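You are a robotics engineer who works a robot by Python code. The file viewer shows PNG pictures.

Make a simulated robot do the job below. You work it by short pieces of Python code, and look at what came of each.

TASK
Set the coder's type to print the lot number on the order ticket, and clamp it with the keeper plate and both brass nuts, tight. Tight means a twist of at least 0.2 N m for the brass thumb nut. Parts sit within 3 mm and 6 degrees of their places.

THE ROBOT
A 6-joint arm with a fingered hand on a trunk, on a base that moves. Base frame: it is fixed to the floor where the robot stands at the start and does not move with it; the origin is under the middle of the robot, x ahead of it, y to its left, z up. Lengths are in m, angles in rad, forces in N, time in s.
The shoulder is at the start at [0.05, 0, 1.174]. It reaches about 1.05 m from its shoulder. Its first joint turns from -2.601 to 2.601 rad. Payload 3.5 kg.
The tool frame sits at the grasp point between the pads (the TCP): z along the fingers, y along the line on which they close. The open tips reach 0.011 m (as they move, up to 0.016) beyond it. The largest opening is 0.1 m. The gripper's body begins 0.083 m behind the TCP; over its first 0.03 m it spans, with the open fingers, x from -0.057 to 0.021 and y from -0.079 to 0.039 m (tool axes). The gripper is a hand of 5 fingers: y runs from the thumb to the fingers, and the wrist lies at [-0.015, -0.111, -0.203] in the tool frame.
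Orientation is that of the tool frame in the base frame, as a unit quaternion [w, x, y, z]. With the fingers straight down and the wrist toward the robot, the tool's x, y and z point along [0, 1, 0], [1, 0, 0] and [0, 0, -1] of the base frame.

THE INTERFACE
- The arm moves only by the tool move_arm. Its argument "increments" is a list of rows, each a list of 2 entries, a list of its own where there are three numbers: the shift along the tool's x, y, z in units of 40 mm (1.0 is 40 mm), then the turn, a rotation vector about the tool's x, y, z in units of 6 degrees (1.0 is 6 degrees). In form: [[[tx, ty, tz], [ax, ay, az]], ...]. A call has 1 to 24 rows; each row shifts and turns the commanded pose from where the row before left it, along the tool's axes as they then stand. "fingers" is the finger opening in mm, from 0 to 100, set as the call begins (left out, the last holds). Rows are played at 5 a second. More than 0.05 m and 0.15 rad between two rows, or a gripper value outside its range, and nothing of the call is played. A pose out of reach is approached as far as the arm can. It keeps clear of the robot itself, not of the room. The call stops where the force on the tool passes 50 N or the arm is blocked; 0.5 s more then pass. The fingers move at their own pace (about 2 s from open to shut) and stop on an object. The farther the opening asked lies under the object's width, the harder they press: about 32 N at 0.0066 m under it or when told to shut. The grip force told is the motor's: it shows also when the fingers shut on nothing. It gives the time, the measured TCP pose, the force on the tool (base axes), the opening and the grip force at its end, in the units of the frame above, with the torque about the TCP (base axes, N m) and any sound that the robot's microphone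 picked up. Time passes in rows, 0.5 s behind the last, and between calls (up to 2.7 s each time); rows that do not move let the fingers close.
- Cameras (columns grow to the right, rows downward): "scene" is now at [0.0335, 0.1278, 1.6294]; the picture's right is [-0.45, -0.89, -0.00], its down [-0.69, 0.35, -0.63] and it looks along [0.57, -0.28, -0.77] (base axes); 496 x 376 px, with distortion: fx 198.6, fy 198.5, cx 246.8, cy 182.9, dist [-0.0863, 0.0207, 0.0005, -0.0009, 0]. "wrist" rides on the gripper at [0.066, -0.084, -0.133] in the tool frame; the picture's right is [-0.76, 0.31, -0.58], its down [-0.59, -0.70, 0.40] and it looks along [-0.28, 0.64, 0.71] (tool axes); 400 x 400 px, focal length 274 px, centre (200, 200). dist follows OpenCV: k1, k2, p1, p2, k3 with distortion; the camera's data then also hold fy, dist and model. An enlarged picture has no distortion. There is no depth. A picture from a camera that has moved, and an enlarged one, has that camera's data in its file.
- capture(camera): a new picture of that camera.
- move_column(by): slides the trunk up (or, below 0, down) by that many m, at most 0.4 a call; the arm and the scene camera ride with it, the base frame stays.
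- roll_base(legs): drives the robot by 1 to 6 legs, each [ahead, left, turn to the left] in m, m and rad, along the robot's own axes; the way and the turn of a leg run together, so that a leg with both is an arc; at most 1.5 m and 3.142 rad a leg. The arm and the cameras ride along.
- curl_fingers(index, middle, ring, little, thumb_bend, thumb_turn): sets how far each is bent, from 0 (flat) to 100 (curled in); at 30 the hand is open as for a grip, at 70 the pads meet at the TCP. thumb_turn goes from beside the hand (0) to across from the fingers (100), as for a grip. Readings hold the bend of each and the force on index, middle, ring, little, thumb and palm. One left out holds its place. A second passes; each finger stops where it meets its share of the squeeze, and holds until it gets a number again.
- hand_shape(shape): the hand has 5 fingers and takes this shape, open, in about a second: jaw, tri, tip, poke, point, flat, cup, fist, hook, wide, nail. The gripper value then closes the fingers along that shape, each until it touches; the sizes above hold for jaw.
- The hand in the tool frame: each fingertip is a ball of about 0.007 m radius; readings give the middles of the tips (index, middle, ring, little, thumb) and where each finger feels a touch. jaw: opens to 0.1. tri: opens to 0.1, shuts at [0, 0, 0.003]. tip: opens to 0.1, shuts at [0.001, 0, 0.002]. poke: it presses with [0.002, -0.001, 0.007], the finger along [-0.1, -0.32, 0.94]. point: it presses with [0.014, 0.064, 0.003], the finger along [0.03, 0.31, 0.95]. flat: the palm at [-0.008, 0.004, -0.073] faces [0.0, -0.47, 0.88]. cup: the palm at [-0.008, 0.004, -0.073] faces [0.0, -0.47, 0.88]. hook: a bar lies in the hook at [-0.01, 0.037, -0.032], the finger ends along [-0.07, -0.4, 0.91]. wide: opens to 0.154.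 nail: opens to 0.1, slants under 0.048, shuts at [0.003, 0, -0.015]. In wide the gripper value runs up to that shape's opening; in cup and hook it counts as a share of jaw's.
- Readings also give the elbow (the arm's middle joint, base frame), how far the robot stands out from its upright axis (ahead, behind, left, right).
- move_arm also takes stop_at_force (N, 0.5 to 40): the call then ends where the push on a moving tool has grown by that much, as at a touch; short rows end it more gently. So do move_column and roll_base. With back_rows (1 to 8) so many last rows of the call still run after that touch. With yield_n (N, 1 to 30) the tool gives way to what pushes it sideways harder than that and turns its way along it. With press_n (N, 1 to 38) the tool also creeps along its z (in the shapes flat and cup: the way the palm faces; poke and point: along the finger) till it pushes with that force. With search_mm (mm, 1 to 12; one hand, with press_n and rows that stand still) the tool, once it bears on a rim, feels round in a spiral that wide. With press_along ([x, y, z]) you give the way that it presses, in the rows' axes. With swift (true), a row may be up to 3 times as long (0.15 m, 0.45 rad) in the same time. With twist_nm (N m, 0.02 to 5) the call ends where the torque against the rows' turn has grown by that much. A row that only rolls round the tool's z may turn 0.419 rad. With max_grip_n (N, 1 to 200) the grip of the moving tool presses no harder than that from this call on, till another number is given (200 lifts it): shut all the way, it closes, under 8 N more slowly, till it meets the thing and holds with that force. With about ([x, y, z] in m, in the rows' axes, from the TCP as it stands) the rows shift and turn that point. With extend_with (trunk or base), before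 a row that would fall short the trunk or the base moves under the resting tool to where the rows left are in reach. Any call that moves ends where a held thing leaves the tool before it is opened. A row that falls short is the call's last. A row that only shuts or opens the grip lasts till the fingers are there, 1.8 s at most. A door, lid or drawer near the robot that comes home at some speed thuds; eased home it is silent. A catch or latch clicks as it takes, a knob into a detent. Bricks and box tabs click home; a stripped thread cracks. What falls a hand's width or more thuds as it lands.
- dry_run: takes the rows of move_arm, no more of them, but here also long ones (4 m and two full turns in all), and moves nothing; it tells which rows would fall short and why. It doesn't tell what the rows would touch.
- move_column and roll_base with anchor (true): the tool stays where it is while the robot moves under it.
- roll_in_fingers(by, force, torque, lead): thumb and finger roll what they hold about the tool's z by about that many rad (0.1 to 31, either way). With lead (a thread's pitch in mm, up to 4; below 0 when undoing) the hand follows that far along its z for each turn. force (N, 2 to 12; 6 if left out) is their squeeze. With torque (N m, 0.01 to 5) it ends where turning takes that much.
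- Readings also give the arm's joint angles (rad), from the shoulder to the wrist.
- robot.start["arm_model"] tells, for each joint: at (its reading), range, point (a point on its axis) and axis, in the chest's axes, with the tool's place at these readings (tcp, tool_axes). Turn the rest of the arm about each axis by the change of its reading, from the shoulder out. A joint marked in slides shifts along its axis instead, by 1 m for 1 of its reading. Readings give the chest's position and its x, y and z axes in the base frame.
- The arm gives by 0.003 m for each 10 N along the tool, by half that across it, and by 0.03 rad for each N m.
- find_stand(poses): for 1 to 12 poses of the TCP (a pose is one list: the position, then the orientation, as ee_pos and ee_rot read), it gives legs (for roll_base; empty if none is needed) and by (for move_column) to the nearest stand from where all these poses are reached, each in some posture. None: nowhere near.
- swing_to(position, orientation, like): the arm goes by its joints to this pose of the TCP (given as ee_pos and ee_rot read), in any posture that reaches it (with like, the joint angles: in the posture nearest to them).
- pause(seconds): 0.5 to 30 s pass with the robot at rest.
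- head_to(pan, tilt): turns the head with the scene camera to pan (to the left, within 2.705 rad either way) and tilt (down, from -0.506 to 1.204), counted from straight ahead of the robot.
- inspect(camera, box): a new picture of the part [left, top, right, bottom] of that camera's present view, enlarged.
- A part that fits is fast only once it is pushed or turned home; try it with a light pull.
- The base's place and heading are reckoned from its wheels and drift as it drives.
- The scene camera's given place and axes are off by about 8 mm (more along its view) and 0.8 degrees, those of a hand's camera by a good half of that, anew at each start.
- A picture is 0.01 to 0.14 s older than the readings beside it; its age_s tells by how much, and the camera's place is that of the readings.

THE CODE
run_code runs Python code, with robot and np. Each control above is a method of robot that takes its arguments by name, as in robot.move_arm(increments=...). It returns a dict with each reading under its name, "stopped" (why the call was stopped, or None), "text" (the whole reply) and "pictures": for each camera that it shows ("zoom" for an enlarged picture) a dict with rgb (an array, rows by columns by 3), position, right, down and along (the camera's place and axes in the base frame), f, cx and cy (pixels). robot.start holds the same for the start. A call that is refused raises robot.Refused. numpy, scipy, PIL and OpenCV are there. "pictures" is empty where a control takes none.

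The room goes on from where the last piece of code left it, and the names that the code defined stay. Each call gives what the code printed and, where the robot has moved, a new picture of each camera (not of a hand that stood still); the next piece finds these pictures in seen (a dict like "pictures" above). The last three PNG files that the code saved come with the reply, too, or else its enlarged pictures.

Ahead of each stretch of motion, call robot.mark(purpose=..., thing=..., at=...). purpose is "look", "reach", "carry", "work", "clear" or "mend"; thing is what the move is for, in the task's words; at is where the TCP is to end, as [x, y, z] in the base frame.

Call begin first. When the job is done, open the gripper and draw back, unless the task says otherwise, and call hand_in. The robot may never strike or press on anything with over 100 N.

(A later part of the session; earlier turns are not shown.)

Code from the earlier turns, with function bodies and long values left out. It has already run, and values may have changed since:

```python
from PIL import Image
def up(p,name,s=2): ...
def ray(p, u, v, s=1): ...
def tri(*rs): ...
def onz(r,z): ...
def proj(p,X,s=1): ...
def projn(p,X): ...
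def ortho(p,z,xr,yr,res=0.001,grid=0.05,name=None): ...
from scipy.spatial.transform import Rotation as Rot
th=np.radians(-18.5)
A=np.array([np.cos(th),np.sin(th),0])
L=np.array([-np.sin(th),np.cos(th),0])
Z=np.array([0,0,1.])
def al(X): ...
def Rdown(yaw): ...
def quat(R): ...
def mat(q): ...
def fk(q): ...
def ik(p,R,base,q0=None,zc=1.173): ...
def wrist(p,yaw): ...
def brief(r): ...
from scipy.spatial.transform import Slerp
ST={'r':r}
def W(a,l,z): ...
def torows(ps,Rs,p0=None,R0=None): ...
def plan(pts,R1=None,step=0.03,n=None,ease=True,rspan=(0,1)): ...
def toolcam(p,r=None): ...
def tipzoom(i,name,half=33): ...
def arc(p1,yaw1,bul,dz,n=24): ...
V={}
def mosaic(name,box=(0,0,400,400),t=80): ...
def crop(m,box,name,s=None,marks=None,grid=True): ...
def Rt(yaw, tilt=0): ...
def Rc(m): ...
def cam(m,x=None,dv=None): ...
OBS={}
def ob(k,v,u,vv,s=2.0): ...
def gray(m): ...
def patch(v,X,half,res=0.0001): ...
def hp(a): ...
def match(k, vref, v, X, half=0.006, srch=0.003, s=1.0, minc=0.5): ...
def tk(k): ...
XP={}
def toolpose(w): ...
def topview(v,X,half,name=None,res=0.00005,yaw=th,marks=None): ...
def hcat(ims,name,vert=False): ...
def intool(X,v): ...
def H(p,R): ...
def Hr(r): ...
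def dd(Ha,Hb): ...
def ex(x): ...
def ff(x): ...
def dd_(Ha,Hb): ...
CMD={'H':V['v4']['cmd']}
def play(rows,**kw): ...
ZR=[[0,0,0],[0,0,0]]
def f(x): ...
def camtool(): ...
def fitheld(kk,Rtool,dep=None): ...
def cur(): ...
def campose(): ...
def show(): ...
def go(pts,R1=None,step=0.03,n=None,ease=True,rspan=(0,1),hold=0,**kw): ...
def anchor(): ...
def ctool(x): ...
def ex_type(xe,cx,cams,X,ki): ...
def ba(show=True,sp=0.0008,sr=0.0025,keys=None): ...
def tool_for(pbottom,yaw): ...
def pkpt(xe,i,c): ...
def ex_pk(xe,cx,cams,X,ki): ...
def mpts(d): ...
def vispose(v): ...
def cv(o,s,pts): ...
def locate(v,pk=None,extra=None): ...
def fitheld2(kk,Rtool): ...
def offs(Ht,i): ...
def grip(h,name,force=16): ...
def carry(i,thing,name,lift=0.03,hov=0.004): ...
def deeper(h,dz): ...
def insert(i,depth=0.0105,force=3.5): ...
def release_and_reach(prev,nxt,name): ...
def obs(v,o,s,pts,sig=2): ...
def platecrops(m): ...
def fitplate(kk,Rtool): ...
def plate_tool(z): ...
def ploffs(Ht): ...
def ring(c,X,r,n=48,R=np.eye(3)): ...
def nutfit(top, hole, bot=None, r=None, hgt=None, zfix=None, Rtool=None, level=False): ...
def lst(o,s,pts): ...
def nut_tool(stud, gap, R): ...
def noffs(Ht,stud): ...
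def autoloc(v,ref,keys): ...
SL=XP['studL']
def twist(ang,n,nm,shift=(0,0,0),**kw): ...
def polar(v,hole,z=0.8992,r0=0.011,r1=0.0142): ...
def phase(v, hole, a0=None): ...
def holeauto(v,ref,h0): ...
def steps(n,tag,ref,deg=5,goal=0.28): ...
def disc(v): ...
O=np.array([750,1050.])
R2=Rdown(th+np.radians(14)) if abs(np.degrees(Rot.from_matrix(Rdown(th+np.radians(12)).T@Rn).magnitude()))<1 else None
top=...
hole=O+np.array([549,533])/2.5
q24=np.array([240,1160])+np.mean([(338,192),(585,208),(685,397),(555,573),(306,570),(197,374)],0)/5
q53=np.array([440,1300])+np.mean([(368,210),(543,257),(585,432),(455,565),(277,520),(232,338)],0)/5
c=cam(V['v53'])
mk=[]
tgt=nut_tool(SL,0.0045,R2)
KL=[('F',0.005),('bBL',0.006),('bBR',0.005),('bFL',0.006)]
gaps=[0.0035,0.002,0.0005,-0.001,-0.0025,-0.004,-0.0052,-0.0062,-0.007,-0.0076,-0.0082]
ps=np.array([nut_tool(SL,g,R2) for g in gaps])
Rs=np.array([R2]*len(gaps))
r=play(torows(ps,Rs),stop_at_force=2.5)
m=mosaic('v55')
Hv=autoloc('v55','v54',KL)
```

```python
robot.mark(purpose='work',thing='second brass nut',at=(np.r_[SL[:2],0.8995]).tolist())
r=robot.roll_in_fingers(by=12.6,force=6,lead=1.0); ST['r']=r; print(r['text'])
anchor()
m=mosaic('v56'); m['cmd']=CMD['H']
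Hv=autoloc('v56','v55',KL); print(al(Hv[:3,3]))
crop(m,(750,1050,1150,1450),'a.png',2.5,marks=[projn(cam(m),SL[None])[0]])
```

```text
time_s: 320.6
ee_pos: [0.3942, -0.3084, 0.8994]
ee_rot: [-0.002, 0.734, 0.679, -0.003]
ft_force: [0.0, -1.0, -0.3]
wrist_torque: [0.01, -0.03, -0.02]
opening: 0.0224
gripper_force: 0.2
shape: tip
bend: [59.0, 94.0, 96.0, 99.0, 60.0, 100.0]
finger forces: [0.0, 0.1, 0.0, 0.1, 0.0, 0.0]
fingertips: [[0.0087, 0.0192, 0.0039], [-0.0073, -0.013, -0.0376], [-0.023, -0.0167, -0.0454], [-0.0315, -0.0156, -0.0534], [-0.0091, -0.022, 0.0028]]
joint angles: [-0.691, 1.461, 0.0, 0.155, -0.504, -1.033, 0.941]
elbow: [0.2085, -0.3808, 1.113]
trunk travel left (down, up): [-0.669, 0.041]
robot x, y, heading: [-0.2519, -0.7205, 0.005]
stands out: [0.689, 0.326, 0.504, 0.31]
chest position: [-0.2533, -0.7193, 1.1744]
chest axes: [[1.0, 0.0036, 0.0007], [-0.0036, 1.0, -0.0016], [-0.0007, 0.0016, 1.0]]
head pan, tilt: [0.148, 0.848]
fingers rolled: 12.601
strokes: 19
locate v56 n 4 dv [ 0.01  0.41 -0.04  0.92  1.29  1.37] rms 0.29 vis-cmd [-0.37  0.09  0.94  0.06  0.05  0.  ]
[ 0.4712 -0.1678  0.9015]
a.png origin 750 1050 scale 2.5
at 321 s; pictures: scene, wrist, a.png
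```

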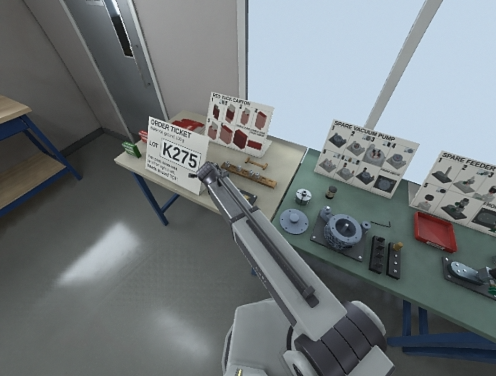

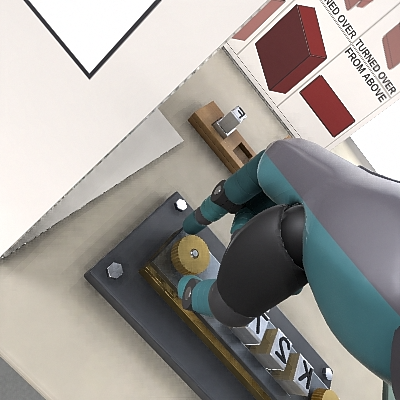

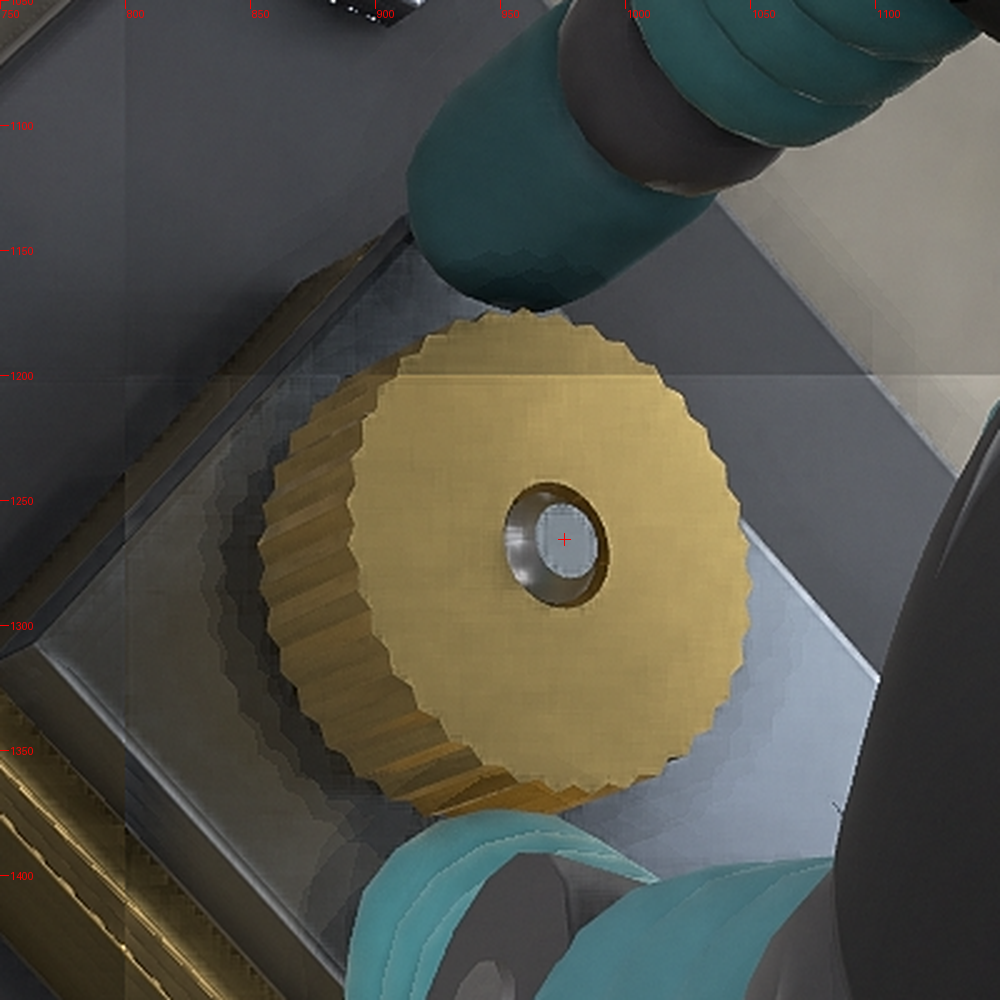

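```python
def proud(v,holepx,tippx):
    c=cam(V[v]); a=projn(c,SL[None])[0]; b=projn(c,(SL-Z*0.001)[None])[0]; d=b-a
    e=np.array(holepx)-np.array(tippx); print('px/mm',d.round(2),'tip proud mm',(e@d/(d@d)).round(2),'side px',(e[0]*d[1]-e[1]*d[0]).round(2)/np.linalg.norm(d))
proud('v56',O+np.array([556,545])/2.5,O+np.array([566,540])/2.5)
crop(V['v56'],(935,1230,1010,1305),'a.png',10)
crop(V['v47'],(0,0,2000,2000),'b.png',0.5)
```

```text
px/mm [-4.27  1.88] tip proud mm 0.96 side px 0.21227292369136017
a.png origin 935 1230 scale 10
b.png origin 0 0 scale 0.5
at 321 s; pictures: a.png, b.png
```

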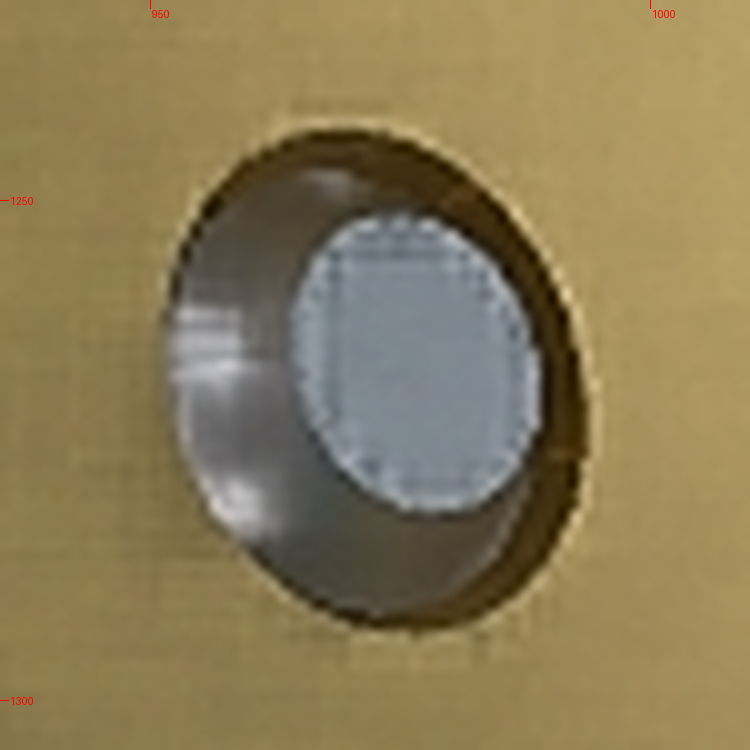

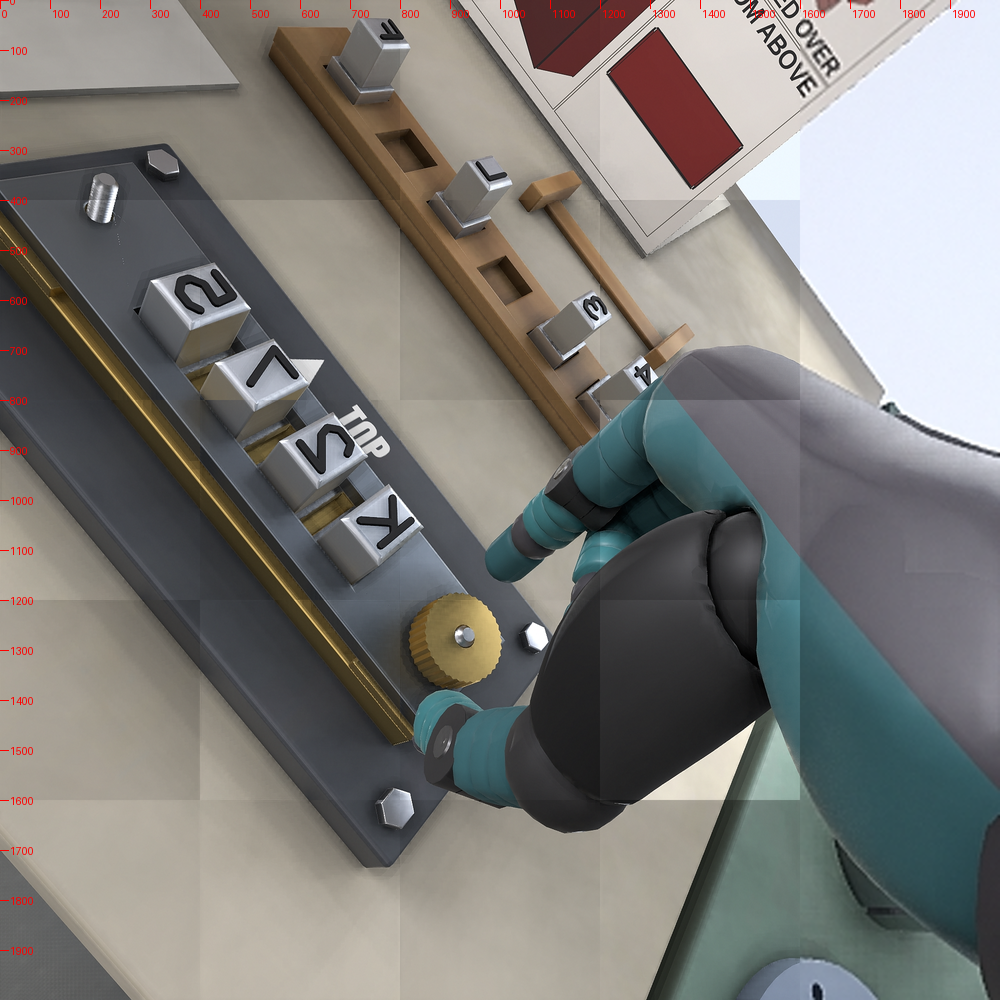

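```python
r=robot.roll_in_fingers(by=10,force=11,lead=1.0); ST['r']=r; print(r['text'])
anchor()
m=mosaic('v57'); m['cmd']=CMD['H']
Hv=autoloc('v57','v56',KL); print(al(Hv[:3,3]))
crop(m,(750,1050,1150,1450),'a.png',2.5,marks=[projn(cam(m),SL[None])[0]])
crop(m,(935,1230,1010,1305),'b.png',10)
```

```text
time_s: 370.3
ee_pos: [0.3918, -0.3125, 0.8989]
ee_rot: [-0.003, 0.995, 0.099, -0.007]
ft_force: [0.0, 0.2, 0.7]
mean force: [-1.82, 0.06, -0.49]
wrist_torque: [0.0, 0.0, 0.02]
opening: 0.0291
gripper_force: 0.1
shape: tip
bend: [61.0, 100.0, 100.0, 100.0, 58.0, 100.0]
finger forces: [0.0, 0.0, 0.0, 0.0, 0.5, 0.0]
fingertips: [[0.0012, 0.0183, 0.0037], [-0.0081, -0.0164, -0.0482], [-0.0215, -0.0188, -0.0543], [-0.0321, -0.0172, -0.0634], [-0.0048, -0.0206, 0.0008]]
touch: [-, -, -, -, [-0.0011, -0.0148, 0.0025]]
joint angles: [-0.738, 1.478, 0.0, 0.283, -0.546, -1.812, 2.066]
elbow: [0.2837, -0.2744, 1.1161]
trunk travel left (down, up): [-0.669, 0.041]
robot x, y, heading: [-0.2518, -0.7205, 0.005]
stands out: [0.711, 0.326, 0.577, 0.31]
chest position: [-0.2532, -0.7191, 1.1745]
chest axes: [[1.0, 0.0036, 0.0007], [-0.0036, 1.0, -0.0018], [-0.0007, 0.0018, 1.0]]
head pan, tilt: [0.148, 0.848]
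fingers rolled: 10.001
strokes: 11
no match F 0.25405064
no match bBL 0.16303493
no match bBR 0.44535065
no match bFL 0.23168555
Traceback (most recent call last):
  File "code87", line 10, in autoloc
    locate(v); return vispose(v)
    ~~~~~~^^^
  File "code41", line 11, in locate
    s=least_squares(f,np.zeros(6),x_scale=0.001,loss='soft_l1',f_scale=2); V[v]['dv']=s.x
  File "code41", line 10, in <lambda>
    f=lambda dv:np.r_[((projn(cam(V[v],dv=dv),Xs)-us)/ss[:,None]).ravel(),dv[:3]/0.0008,dv[3:]/0.003]
                        ~~~~~^^^^^^^^^^^^^^^^^^^^
  File "code4", line 4, in projn
    v=X-p['position']; z=v@p['along']
      ~^~~~~~~~~~~~~~
ValueError: operands could not be broadcast together with shapes (0,) (3,)
at 370 s; pictures: scene, wrist, 1214_zoom.png, 1215_zoom.png, 1216_zoom.png
```

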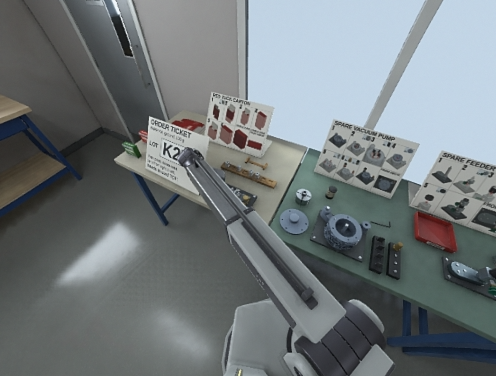

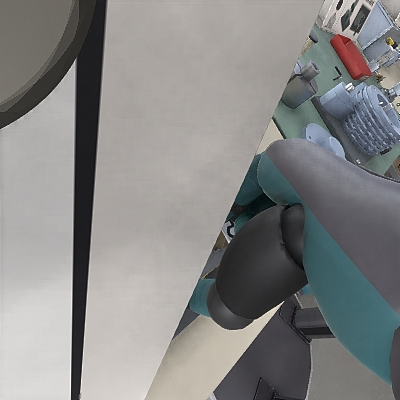

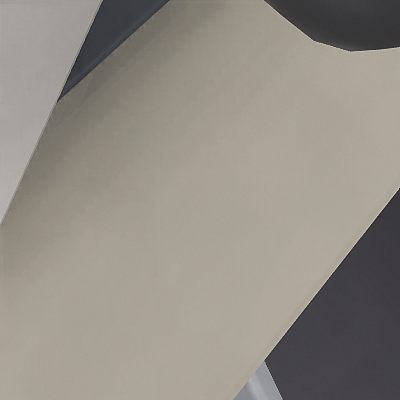

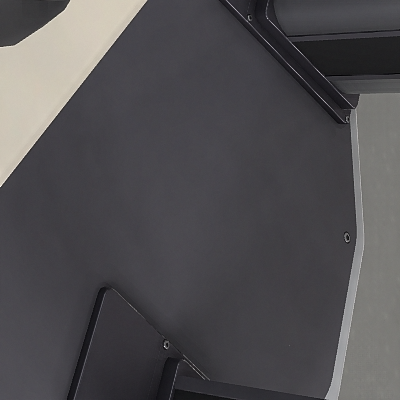

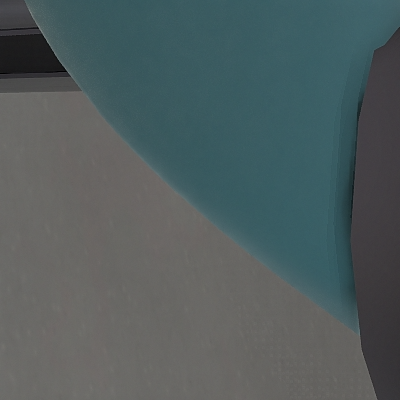

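```python
print(r['stopped'])
p_,R_=campose(); print(al(p_),'yaw',np.degrees(np.arctan2(R_[1,1],R_[0,1])-th).round(1))
w=robot.capture(camera='wrist')['pictures']['wrist']; print('cam',al(np.array(w['position'])))
s=robot.capture(camera='scene')['pictures']['scene']
z=robot.inspect(camera='scene',box=[135,105,275,215])['pictures']['zoom']; Image.fromarray(z['rgb']).resize((1000,int(1000*z['rgb'].shape[0]/z['rgb'].shape[1])),Image.LANCZOS).save('a.png')
crop(V['v57'],(0,0,2000,2000),'b.png',0.5)
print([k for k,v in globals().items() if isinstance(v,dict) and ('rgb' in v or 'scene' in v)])
```

```text
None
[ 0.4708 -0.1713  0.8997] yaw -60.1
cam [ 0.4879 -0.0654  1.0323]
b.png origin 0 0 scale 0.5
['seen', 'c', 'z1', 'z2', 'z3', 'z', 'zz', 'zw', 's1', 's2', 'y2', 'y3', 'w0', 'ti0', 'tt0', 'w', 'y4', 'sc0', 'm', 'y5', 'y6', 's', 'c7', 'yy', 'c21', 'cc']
at 370 s; pictures: a.png, b.png
```

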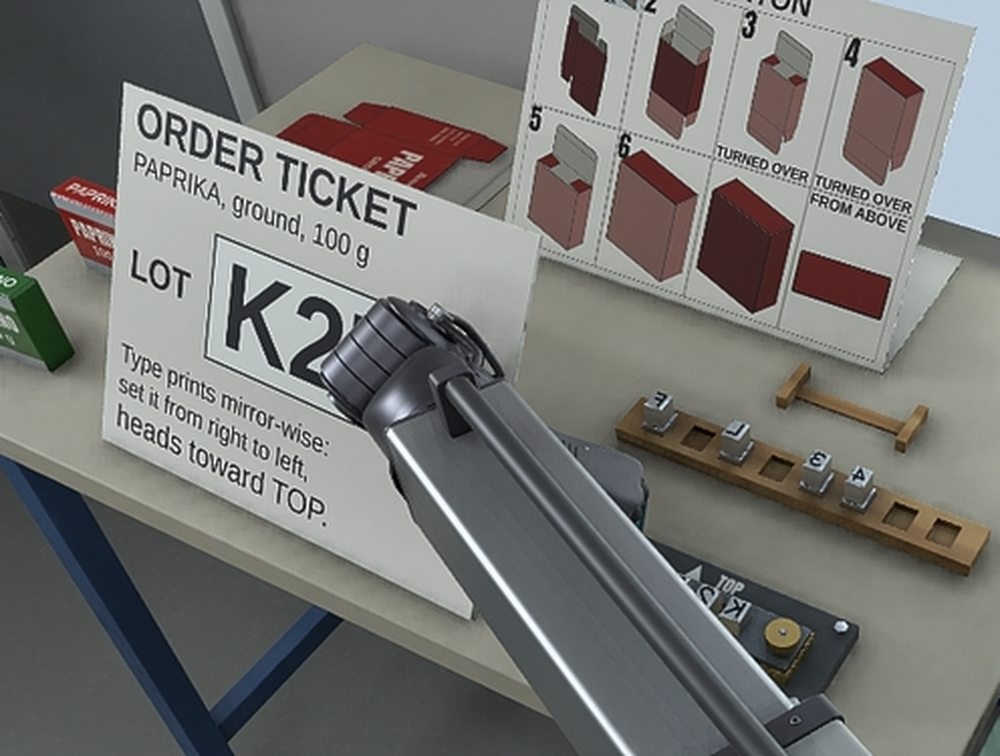

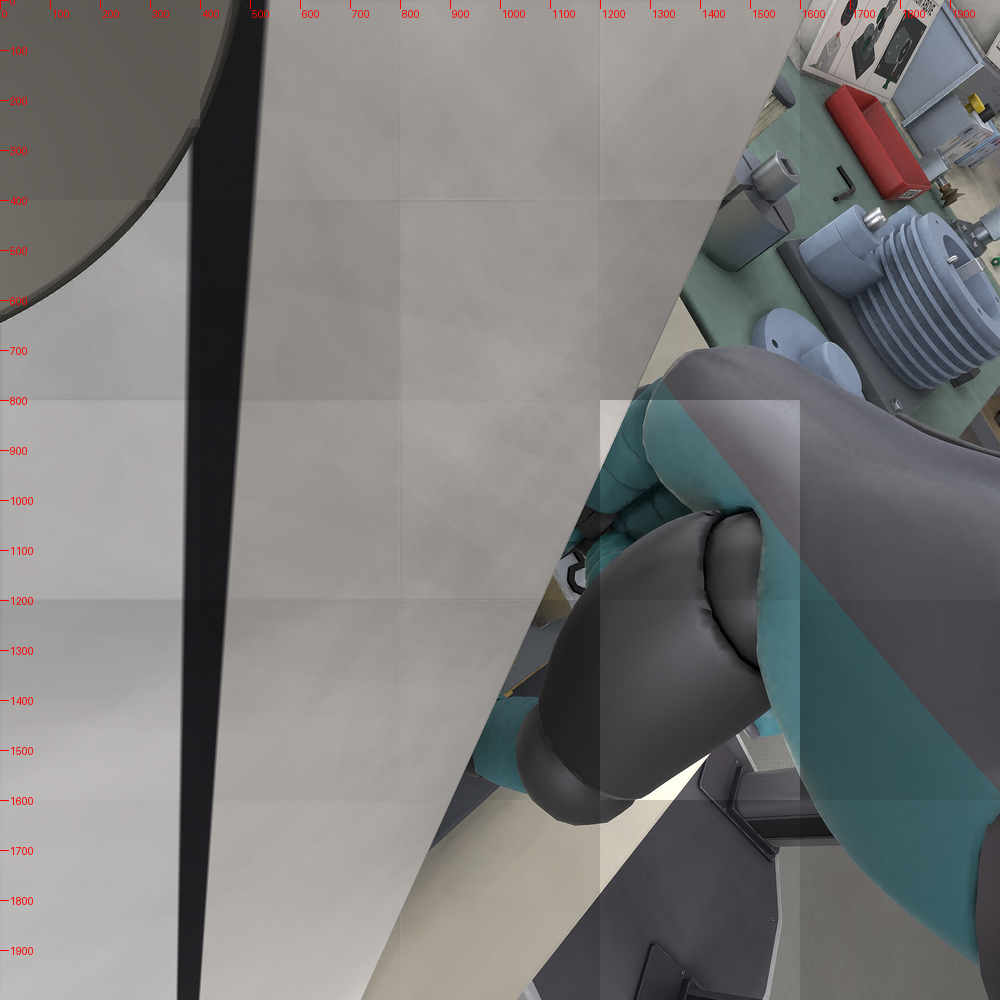

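```python
anchor()
R3=Rdown(th+np.radians(25))
p,R=cur(); print(al(p))
n=9; u=np.r_[0.03,0.12,0.26,0.41,0.56,0.71,0.85,0.95,1.0]
sl=Slerp([0,1],Rot.from_matrix([R,R3])); Rs=sl(u).as_matrix()
ps=np.array([np.r_[SL[:2],0.8997]+Rq@np.array([0,0.0013,0])*np.array([1,1,0]) for Rq in Rs])
rows=[ZR]+torows(ps,Rs)
print([ (np.round(t,3).tolist(),np.round(a,2).tolist()) for t,a in rows])
print(robot.dry_run(increments=rows)['text'])
```

```text
[ 0.4707 -0.1717  0.8993]
[([0, 0, 0], [0, 0, 0]), ([0.014, -0.039, -0.01], [-0.0, 0.0, -0.43]), ([0.004, -0.0, -0.0], [-0.01, 0.0, -1.28]), ([0.007, -0.001, -0.0], [-0.02, 0.01, -1.99]), ([0.007, -0.001, -0.0], [-0.02, 0.01, -2.13]), ([0.007, -0.001, -0.0], [-0.02, 0.01, -2.13]), ([0.007, -0.001, -0.0], [-0.02, 0.01, -2.13]), ([0.007, -0.001, -0.0], [-0.02, 0.01, -1.99]), ([0.005, -0.0, -0.0], [-0.01, 0.01, -1.42]), ([0.002, -0.0, -0.0], [-0.01, 0.0, -0.71])]
every row is in reach
fingertips at the last pose, as now bent (base frame): [[0.41, -0.305, 0.895], [0.378, -0.318, 0.948], [0.376, -0.332, 0.954], [0.379, -0.342, 0.962], [0.372, -0.315, 0.897]]
at 370 s; pictures: scene, wrist
```

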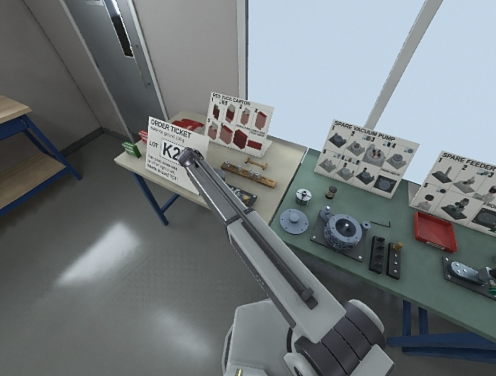

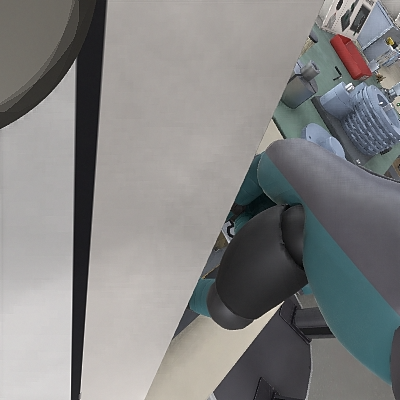

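```python
robot.mark(purpose='work',thing='second brass nut',at=(np.r_[SL[:2],0.8995]).tolist())
w_=np.r_[0.35,0.7,np.ones(9),0.7,0.35]; u=np.cumsum(w_)/w_.sum()
Rs=sl(u).as_matrix()
ps=np.array([np.r_[SL[:2],0.8997]+Rq@np.array([0,0.0013,0])*np.array([1,1,0]) for Rq in Rs])
rows=[ZR]+torows(ps,Rs)
r=play(rows,fingers=35); print(r['stopped'],r['finger forces'],r['fingertips'])
m=mosaic('v58'); m['cmd']=CMD['H']
crop(m,(750,1050,1150,1450),'a.png',2.5,marks=[projn(cam(m),SL[None])[0]])
crop(m,(0,0,2000,2000),'b.png',0.5)
```

```text
t 373.8 stop None pos [0.3923, -0.3071, 0.9003] rot [0.004, 0.667, 0.745, 0.001] F [0.3, 0.4, -0.1] T [-0.01, -0.03, -0.03] open 0.0379 grip 0.2
None [0.0, 0.0, 0.0, 0.1, 0.0, 0.1] [[0.0001, 0.0253, 0.0039], [-0.0069, -0.0119, -0.0319], [-0.024, -0.017, -0.0412], [-0.0325, -0.016, -0.0485], [0.0002, -0.0258, 0.0032]]
a.png origin 750 1050 scale 2.5
b.png origin 0 0 scale 0.5
at 374 s; pictures: scene, wrist, a.png, b.png
```

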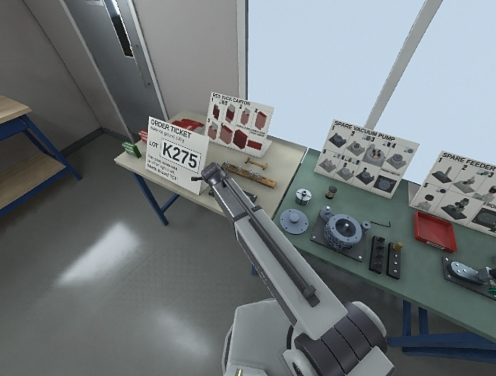

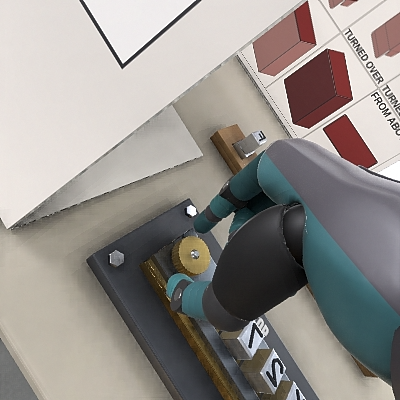

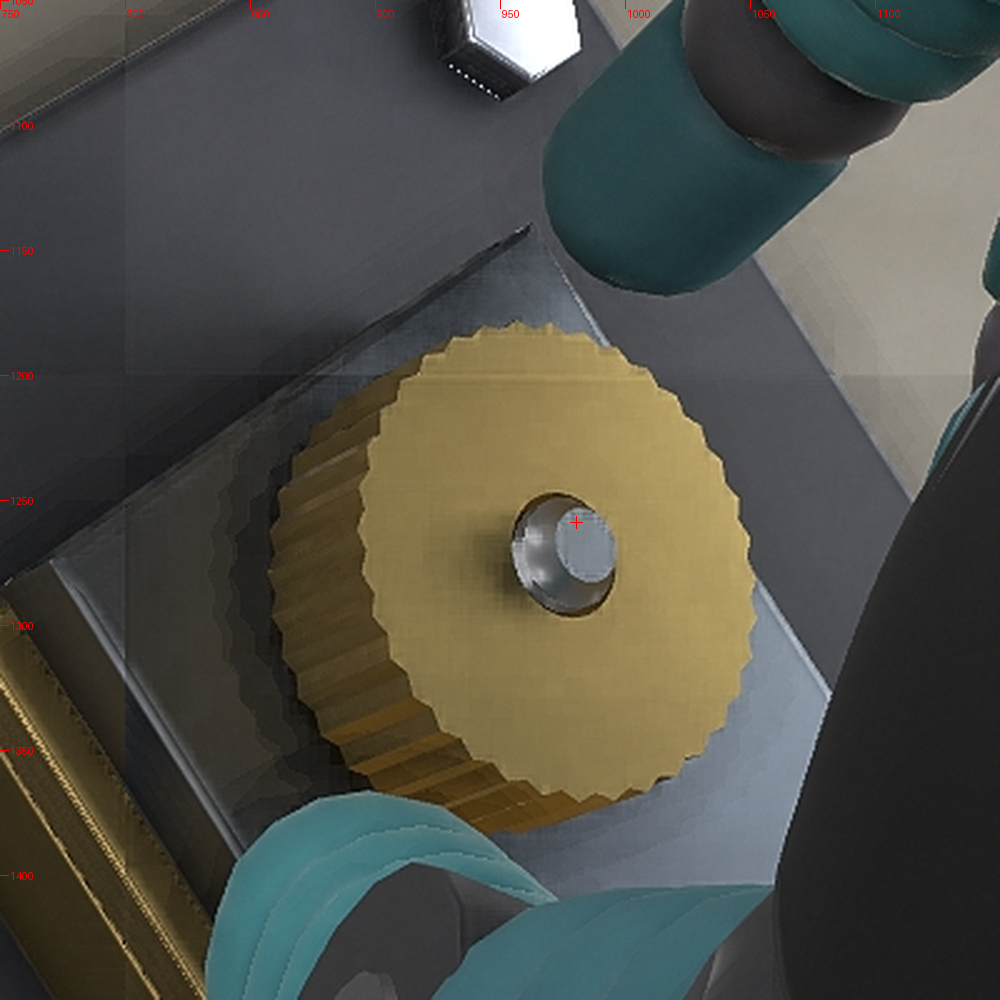

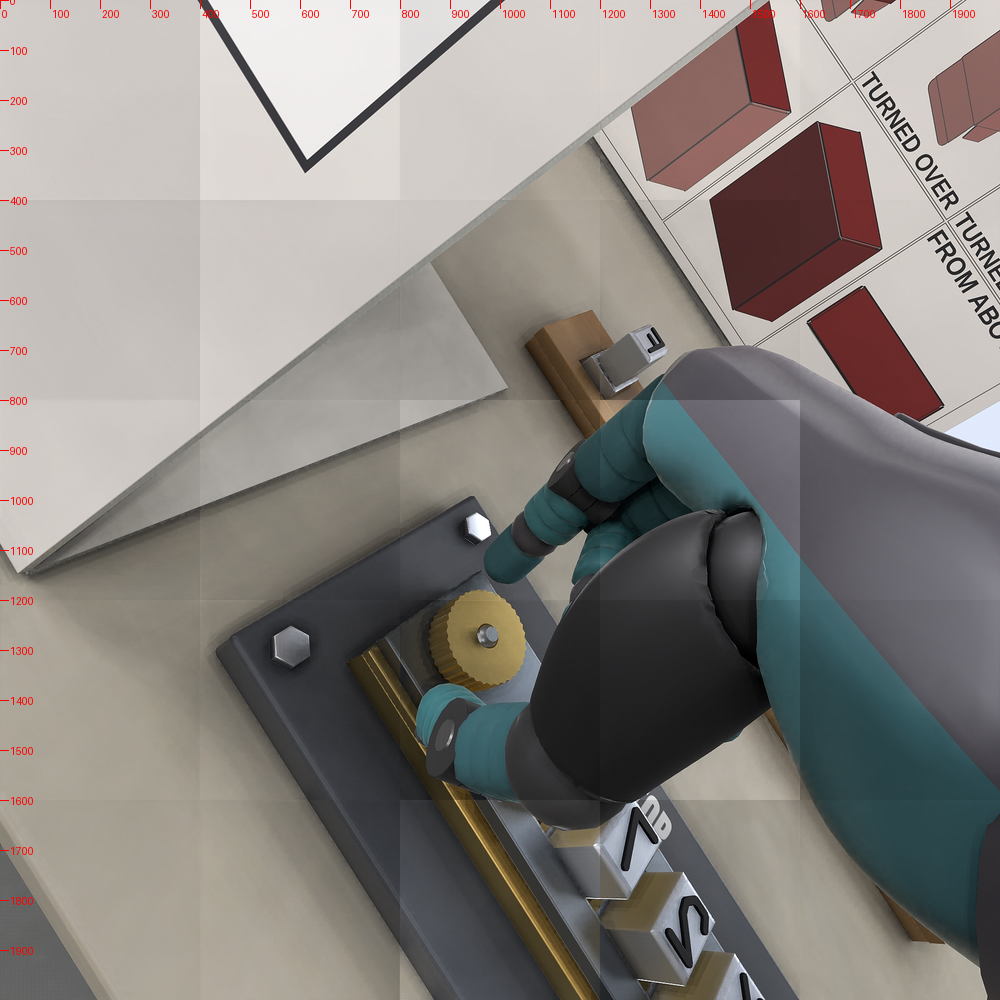

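```python
ob('studL','v58',*(O+np.array([586,544])/2.5),1.2)
Hv=autoloc('v58','v56',[('F',0.005),('bBL',0.006),('bFL',0.006)]); print(al(Hv[:3,3]), 'TCP-stud in tool',(Hv[:3,:3].T@(Hv[:3,3]-SL)*1000).round(2))
for v,box in [('v56',None),('v58',None)]:
    c=cam(V[v]); print(v,'sheet px',projn(c,XP['sheet'][None])[0].round(1))
q=projn(cam(V['v58']),XP['sheet'][None])[0]; crop(V['v58'],(q[0]-60,q[1]-60,q[0]+60,q[1]+60),'a.png',4,marks=[q])
crop(V['v58'],(935,1230,1010,1305),'b.png',10)
crop(V['v49'],(935,1230,1010,1305),'c.png',10)
```

```text
locate v58 n 4 dv [-0.27  1.02  0.68  1.29 -1.47  2.14] rms 0.3 vis-cmd [-0.48  1.64  1.08  0.05 -0.5  -0.08]
[ 0.4705 -0.1667  0.9008] TCP-stud in tool [1.69 1.55 0.42]
v56 sheet px [917.8 704. ]
v58 sheet px [1015.6  776.4]
a.png origin 955 716 scale 4
b.png origin 935 1230 scale 10
c.png origin 935 1230 scale 10
at 374 s; pictures: a.png, b.png, c.png
```

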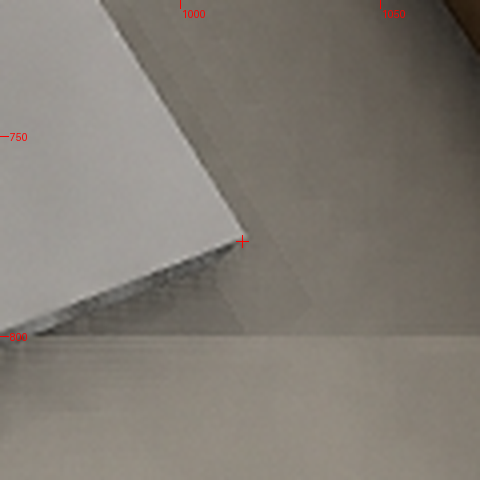

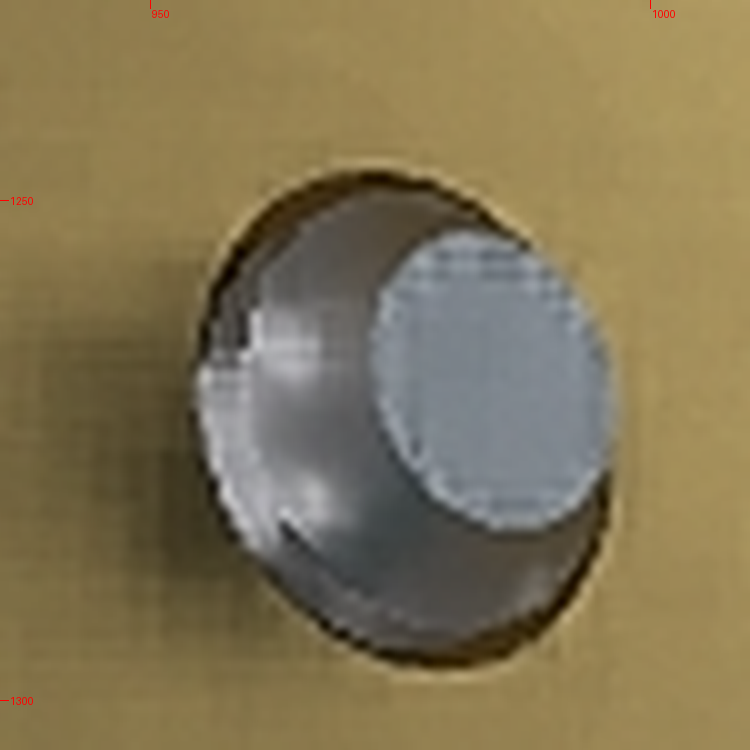

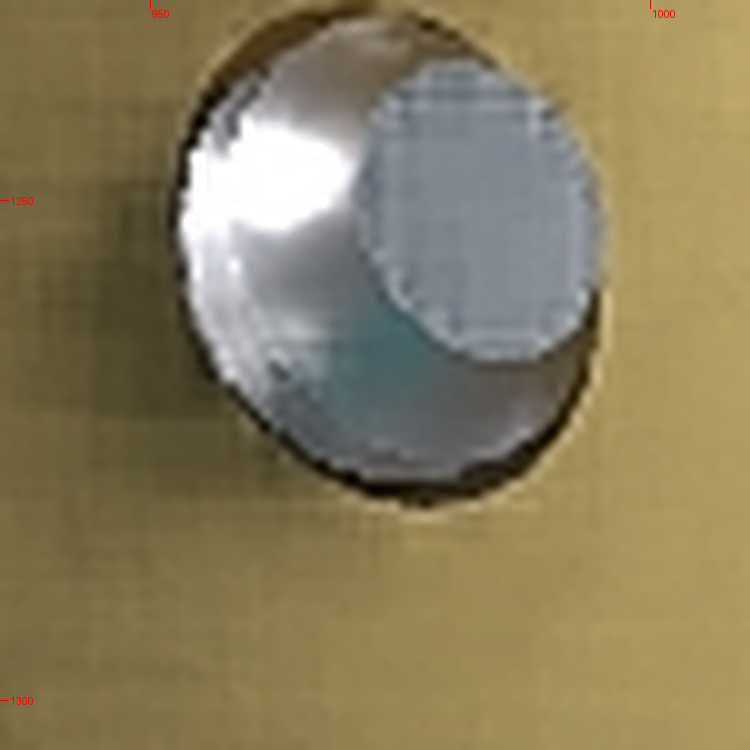

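```python
CMD['H']=Hv.copy()
tgt=np.r_[SL[:2],0.8994]+R3@np.array([-0.0003,0.0013,0])
r=go([tgt],R3,n=2,ease=False,fingers=33)
m=mosaic('v59'); m['cmd']=CMD['H']
Hv=autoloc('v59','v58',[('F',0.005),('bBL',0.006),('bFL',0.006),('studL',0.0018)]); print(al(Hv[:3,3]), 'TCP-stud in tool',(Hv[:3,:3].T@(Hv[:3,3]-SL)*1000).round(2))
print(r['finger forces'],r['ft_force'])
```

```text
t 374.7 stop None pos [0.3934, -0.3108, 0.8981] rot [-0.005, 0.668, 0.744, -0.004] F [0.7, 0.4, 0.9] T [0.01, 0.02, -0.01] open 0.0334 grip 0.1
  cmd [ 0.4711 -0.1687  0.8994] read [ 0.4717 -0.1699  0.8981] cam [ 0.4716 -0.1684  0.8979] cam-cmd rot [-0.15  0.65 -0.11] fing [0.1, 0.0, 0.0, 0.0, 0.0, 0.0]
locate v59 n 4 dv [-0.67 -0.07  0.81 -0.84 -2.01 -0.32] rms 0.28 vis-cmd [ 0.21 -0.04 -0.45 -0.15  0.52 -0.13]
[ 0.4713 -0.1687  0.899 ] TCP-stud in tool [-0.43  1.49  2.22]
[0.1, 0.0, 0.0, 0.0, 0.0, 0.0] [0.7, 0.4, 0.9]
at 375 s; pictures: scene, wrist, 1278_zoom.png, 1279_zoom.png, 1280_zoom.png
```

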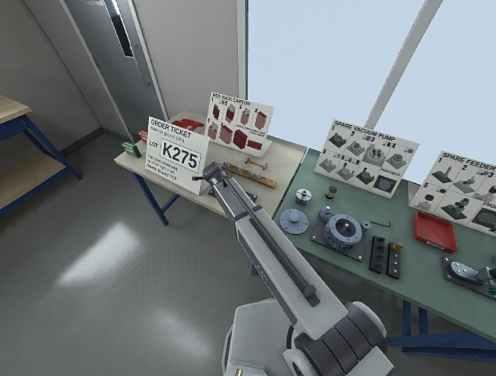

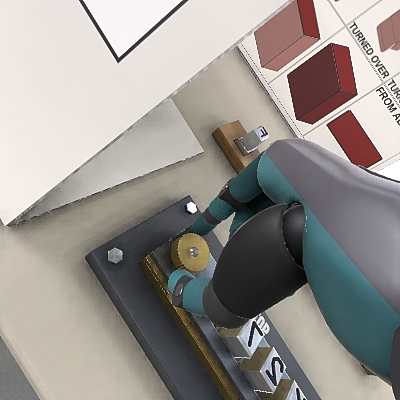

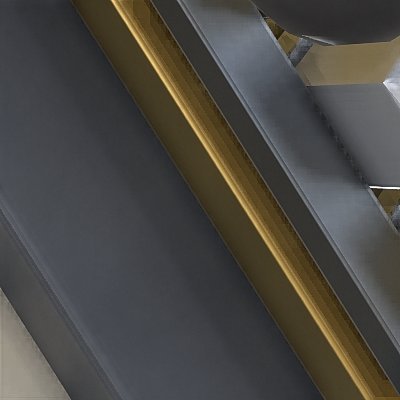

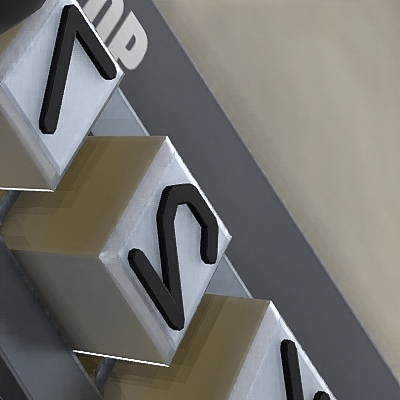

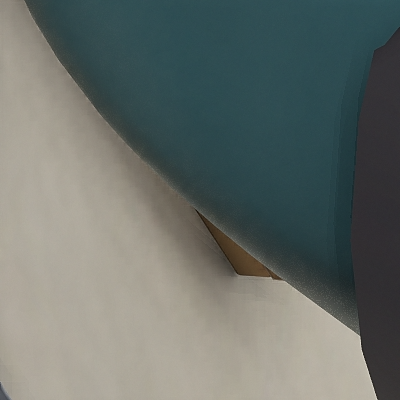

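```python
r=play([ZR]*3,fingers=0,max_grip_n=24); print(r['stopped'],r['finger forces'],r['fingertips'],r.get('touch'))
m=mosaic('v60',(160,160,240,320)); m['cmd']=CMD['H']
crop(m,(750,1050,1150,1450),'a.png',2.5)
for v in ['v58','v59','v60']:
    h=disc(v); print(v,np.round(h,1),phase(v,h))
```

```text
t 376.6 stop None pos [0.3937, -0.3108, 0.8979] rot [-0.004, 0.668, 0.744, -0.003] F [0.9, 1.2, -0.2] T [0.0, -0.03, -0.04] open 0.0166 grip 23.9
None [23.4, 0.1, 0.1, 0.1, 22.3, 0.0] [[0.001, 0.0151, 0.0027], [-0.0076, -0.0145, -0.0401], [-0.0227, -0.0175, -0.0469], [-0.0311, -0.0163, -0.0572], [0.0, -0.0179, 0.0019]] [[-0.0003, 0.0106, 0.0035], None, None, None, [-0.0002, -0.0136, 0.0021]]
a.png origin 750 1050 scale 2.5
v58 [ 975.3 1271.4] 1.4
v59 [ 970.9 1259.1] 2.0
v60 [ 970.2 1258. ] 0.9
at 377 s; pictures: scene, wrist, a.png
```

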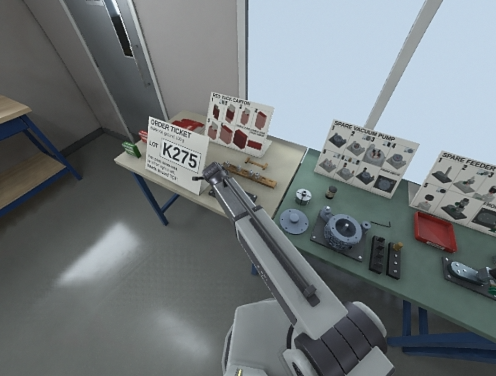

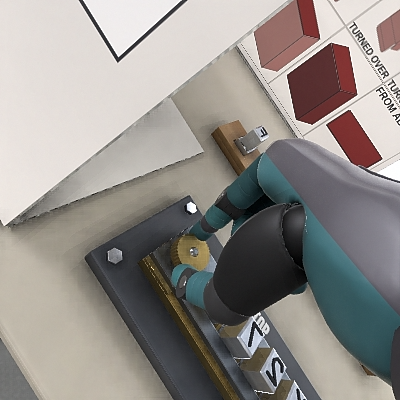

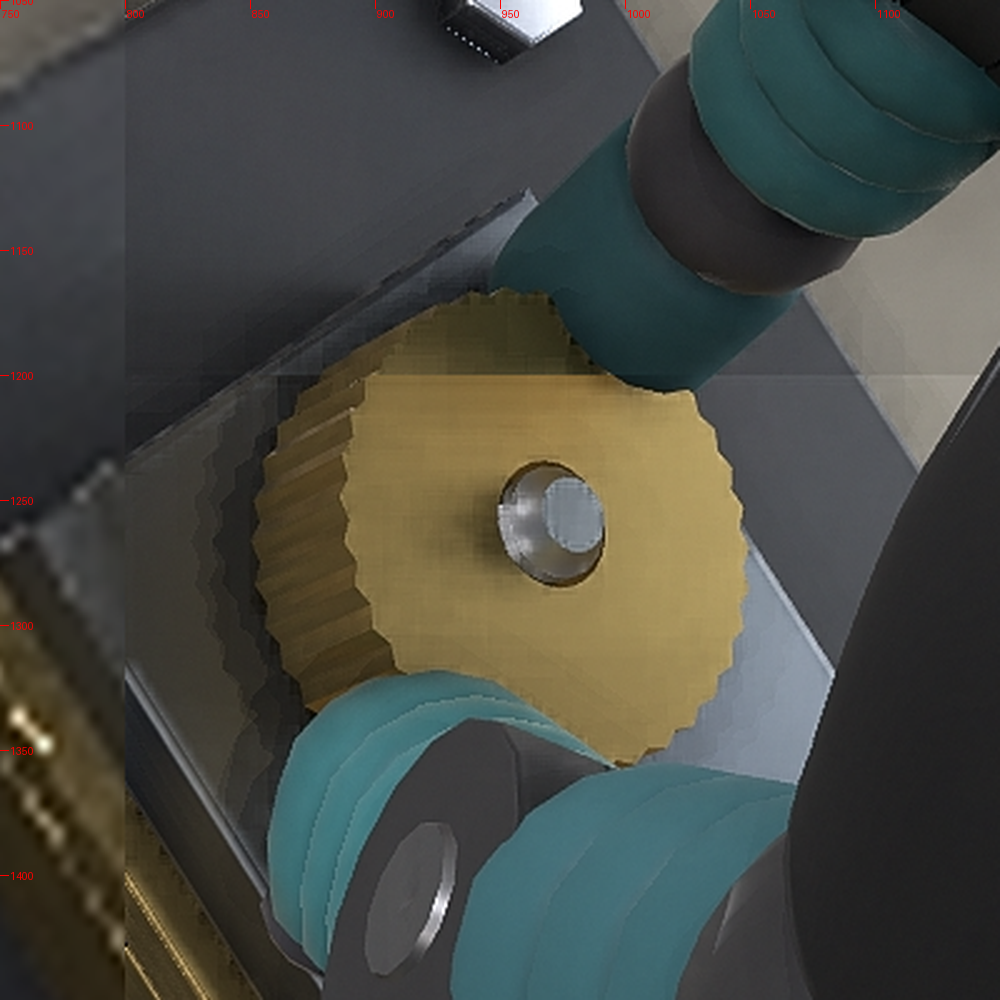

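```python
r=twist(np.radians(44),22,0.21,about=[0,-0.0015,0]); print(r['stopped'])
m=mosaic('v61',(160,160,240,320)); m['cmd']=CMD['H']
crop(m,(750,1050,1150,1450),'a.png',2.5)
h=disc('v61'); print(np.round(h,1),phase('v61',h))
```

```text
t 381.1 stop stopped in row 13: the torque grew by the amount asked; the commanded pose is now the measured one pos [0.3931, -0.3101, 0.8966] rot [-0.001, 0.798, 0.602, 0.0] F [1.8, 0.3, 1.2] T [0.01, -0.04, 0.18] open 0.0145 grip 23.9
  turned 22.4 yaw 2.5 [ 0.4719 -0.1692  0.9001] [24.4, 0.0, 0.0, 0.1, 22.3, 0.0] [0.001, 0.0151, 0.0027] [0.0005, -0.0187, 0.0018] [[0.0004, 0.0113, 0.0035], None, None, None, [0.0016, -0.0142, 0.0021]]
stopped in row 13: the torque grew by the amount asked; the commanded pose is now the measured one
a.png origin 750 1050 scale 2.5
[ 967.9 1258.5] 7.0
at 381 s; pictures: scene, wrist, a.png
```

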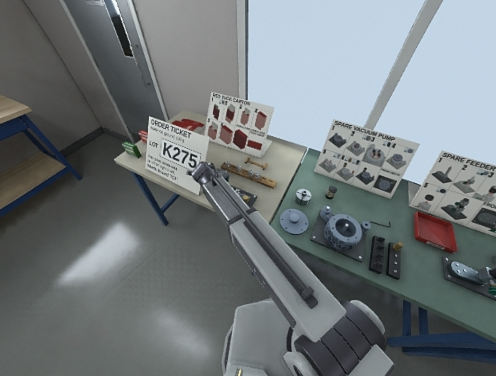

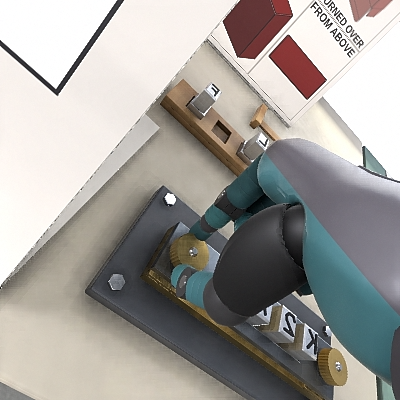

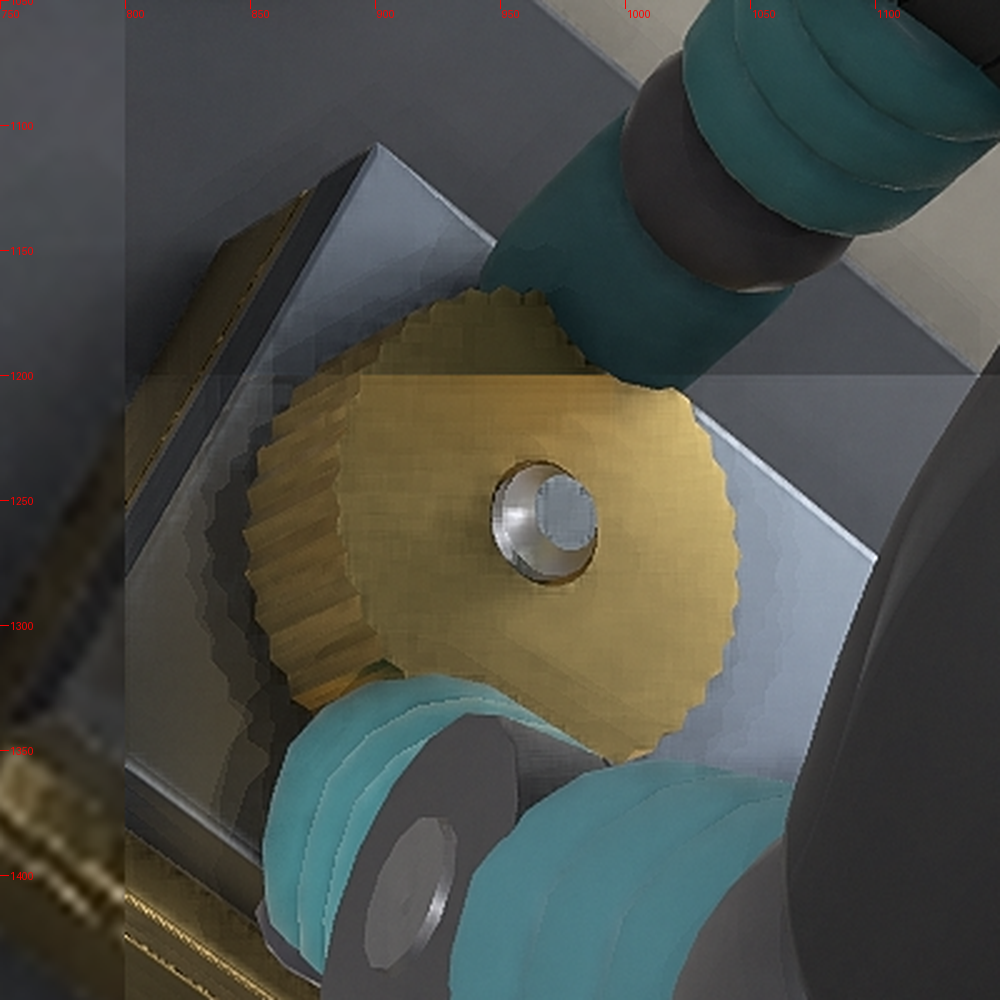

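```python
cc=robot.capture(camera='wrist'); print(cc.keys()); print(cc['text'][:600])
```

```text
dict_keys(['stopped', 'text', 'taken', 'pictures'])
taken
at 381 s; pictures: none, as the robot has not moved
```

```python
def tq(n=3):
    T=[ST['r']['wrist_torque'][2]]
    for i in range(n):
        r=robot.pause(seconds=0.5); T.append(r['wrist_torque'][2])
    ST['r']=r; print('   Tz',T,np.mean(T).round(3)); return np.mean(T)
tq(2)
anchor()
for i in range(2):
    r=twist(np.radians(5),2,0.1,about=[0,-0.0015,0]); v=f'L{i}'
    m=mosaic(v,(160,160,240,320)); m['cmd']=CMD['H']; h=disc(v); print('   phase',phase(v,h),np.round(h,1))
    if r['stopped'] or r['wrist_torque'][2]>=0.25 or r['fingertips'][4][2]<0.0005 or abs(r['fingertips'][4][0])>0.004: break
crop(m,(750,1050,1150,1450),'a.png',2.5)
```

```text
Tz [0.18, 0.18, 0.22] 0.193
t 382.8 stop None pos [0.3933, -0.3101, 0.8968] rot [0.001, 0.824, 0.567, -0.001] F [-0.2, -0.9, 0.9] T [-0.01, -0.02, 0.21] open 0.0141 grip 24.2
  turned 5.1 yaw -2.6 [ 0.4713 -0.1693  0.8988] [23.9, 0.1, 0.1, 0.1, 24.3, 0.0] [0.001, 0.0151, 0.0027] [0.0005, -0.0187, 0.0018] [[0.0009, 0.0109, 0.0025], None, None, None, [0.0005, -0.0135, 0.0014]]
   phase 2.4 [ 967.9 1261.2]
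t 383.4 stop None pos [0.3929, -0.3105, 0.8966] rot [-0.001, 0.847, 0.531, -0.004] F [2.2, -0.6, 0.8] T [0.02, 0.01, 0.22] open 0.0146 grip 24.3
  turned 4.8 yaw -7.4 [ 0.4725 -0.1711  0.9002] [24.9, 0.0, 0.0, 0.0, 23.0, 0.0] [0.001, 0.0151, 0.0027] [0.0005, -0.0187, 0.0018] [[0.0009, 0.0113, 0.0028], None, None, None, [0.0009, -0.0135, 0.0015]]
   phase 7.4 [ 967.3 1259.9]
a.png origin 750 1050 scale 2.5
at 383 s; pictures: scene, wrist, a.png
```

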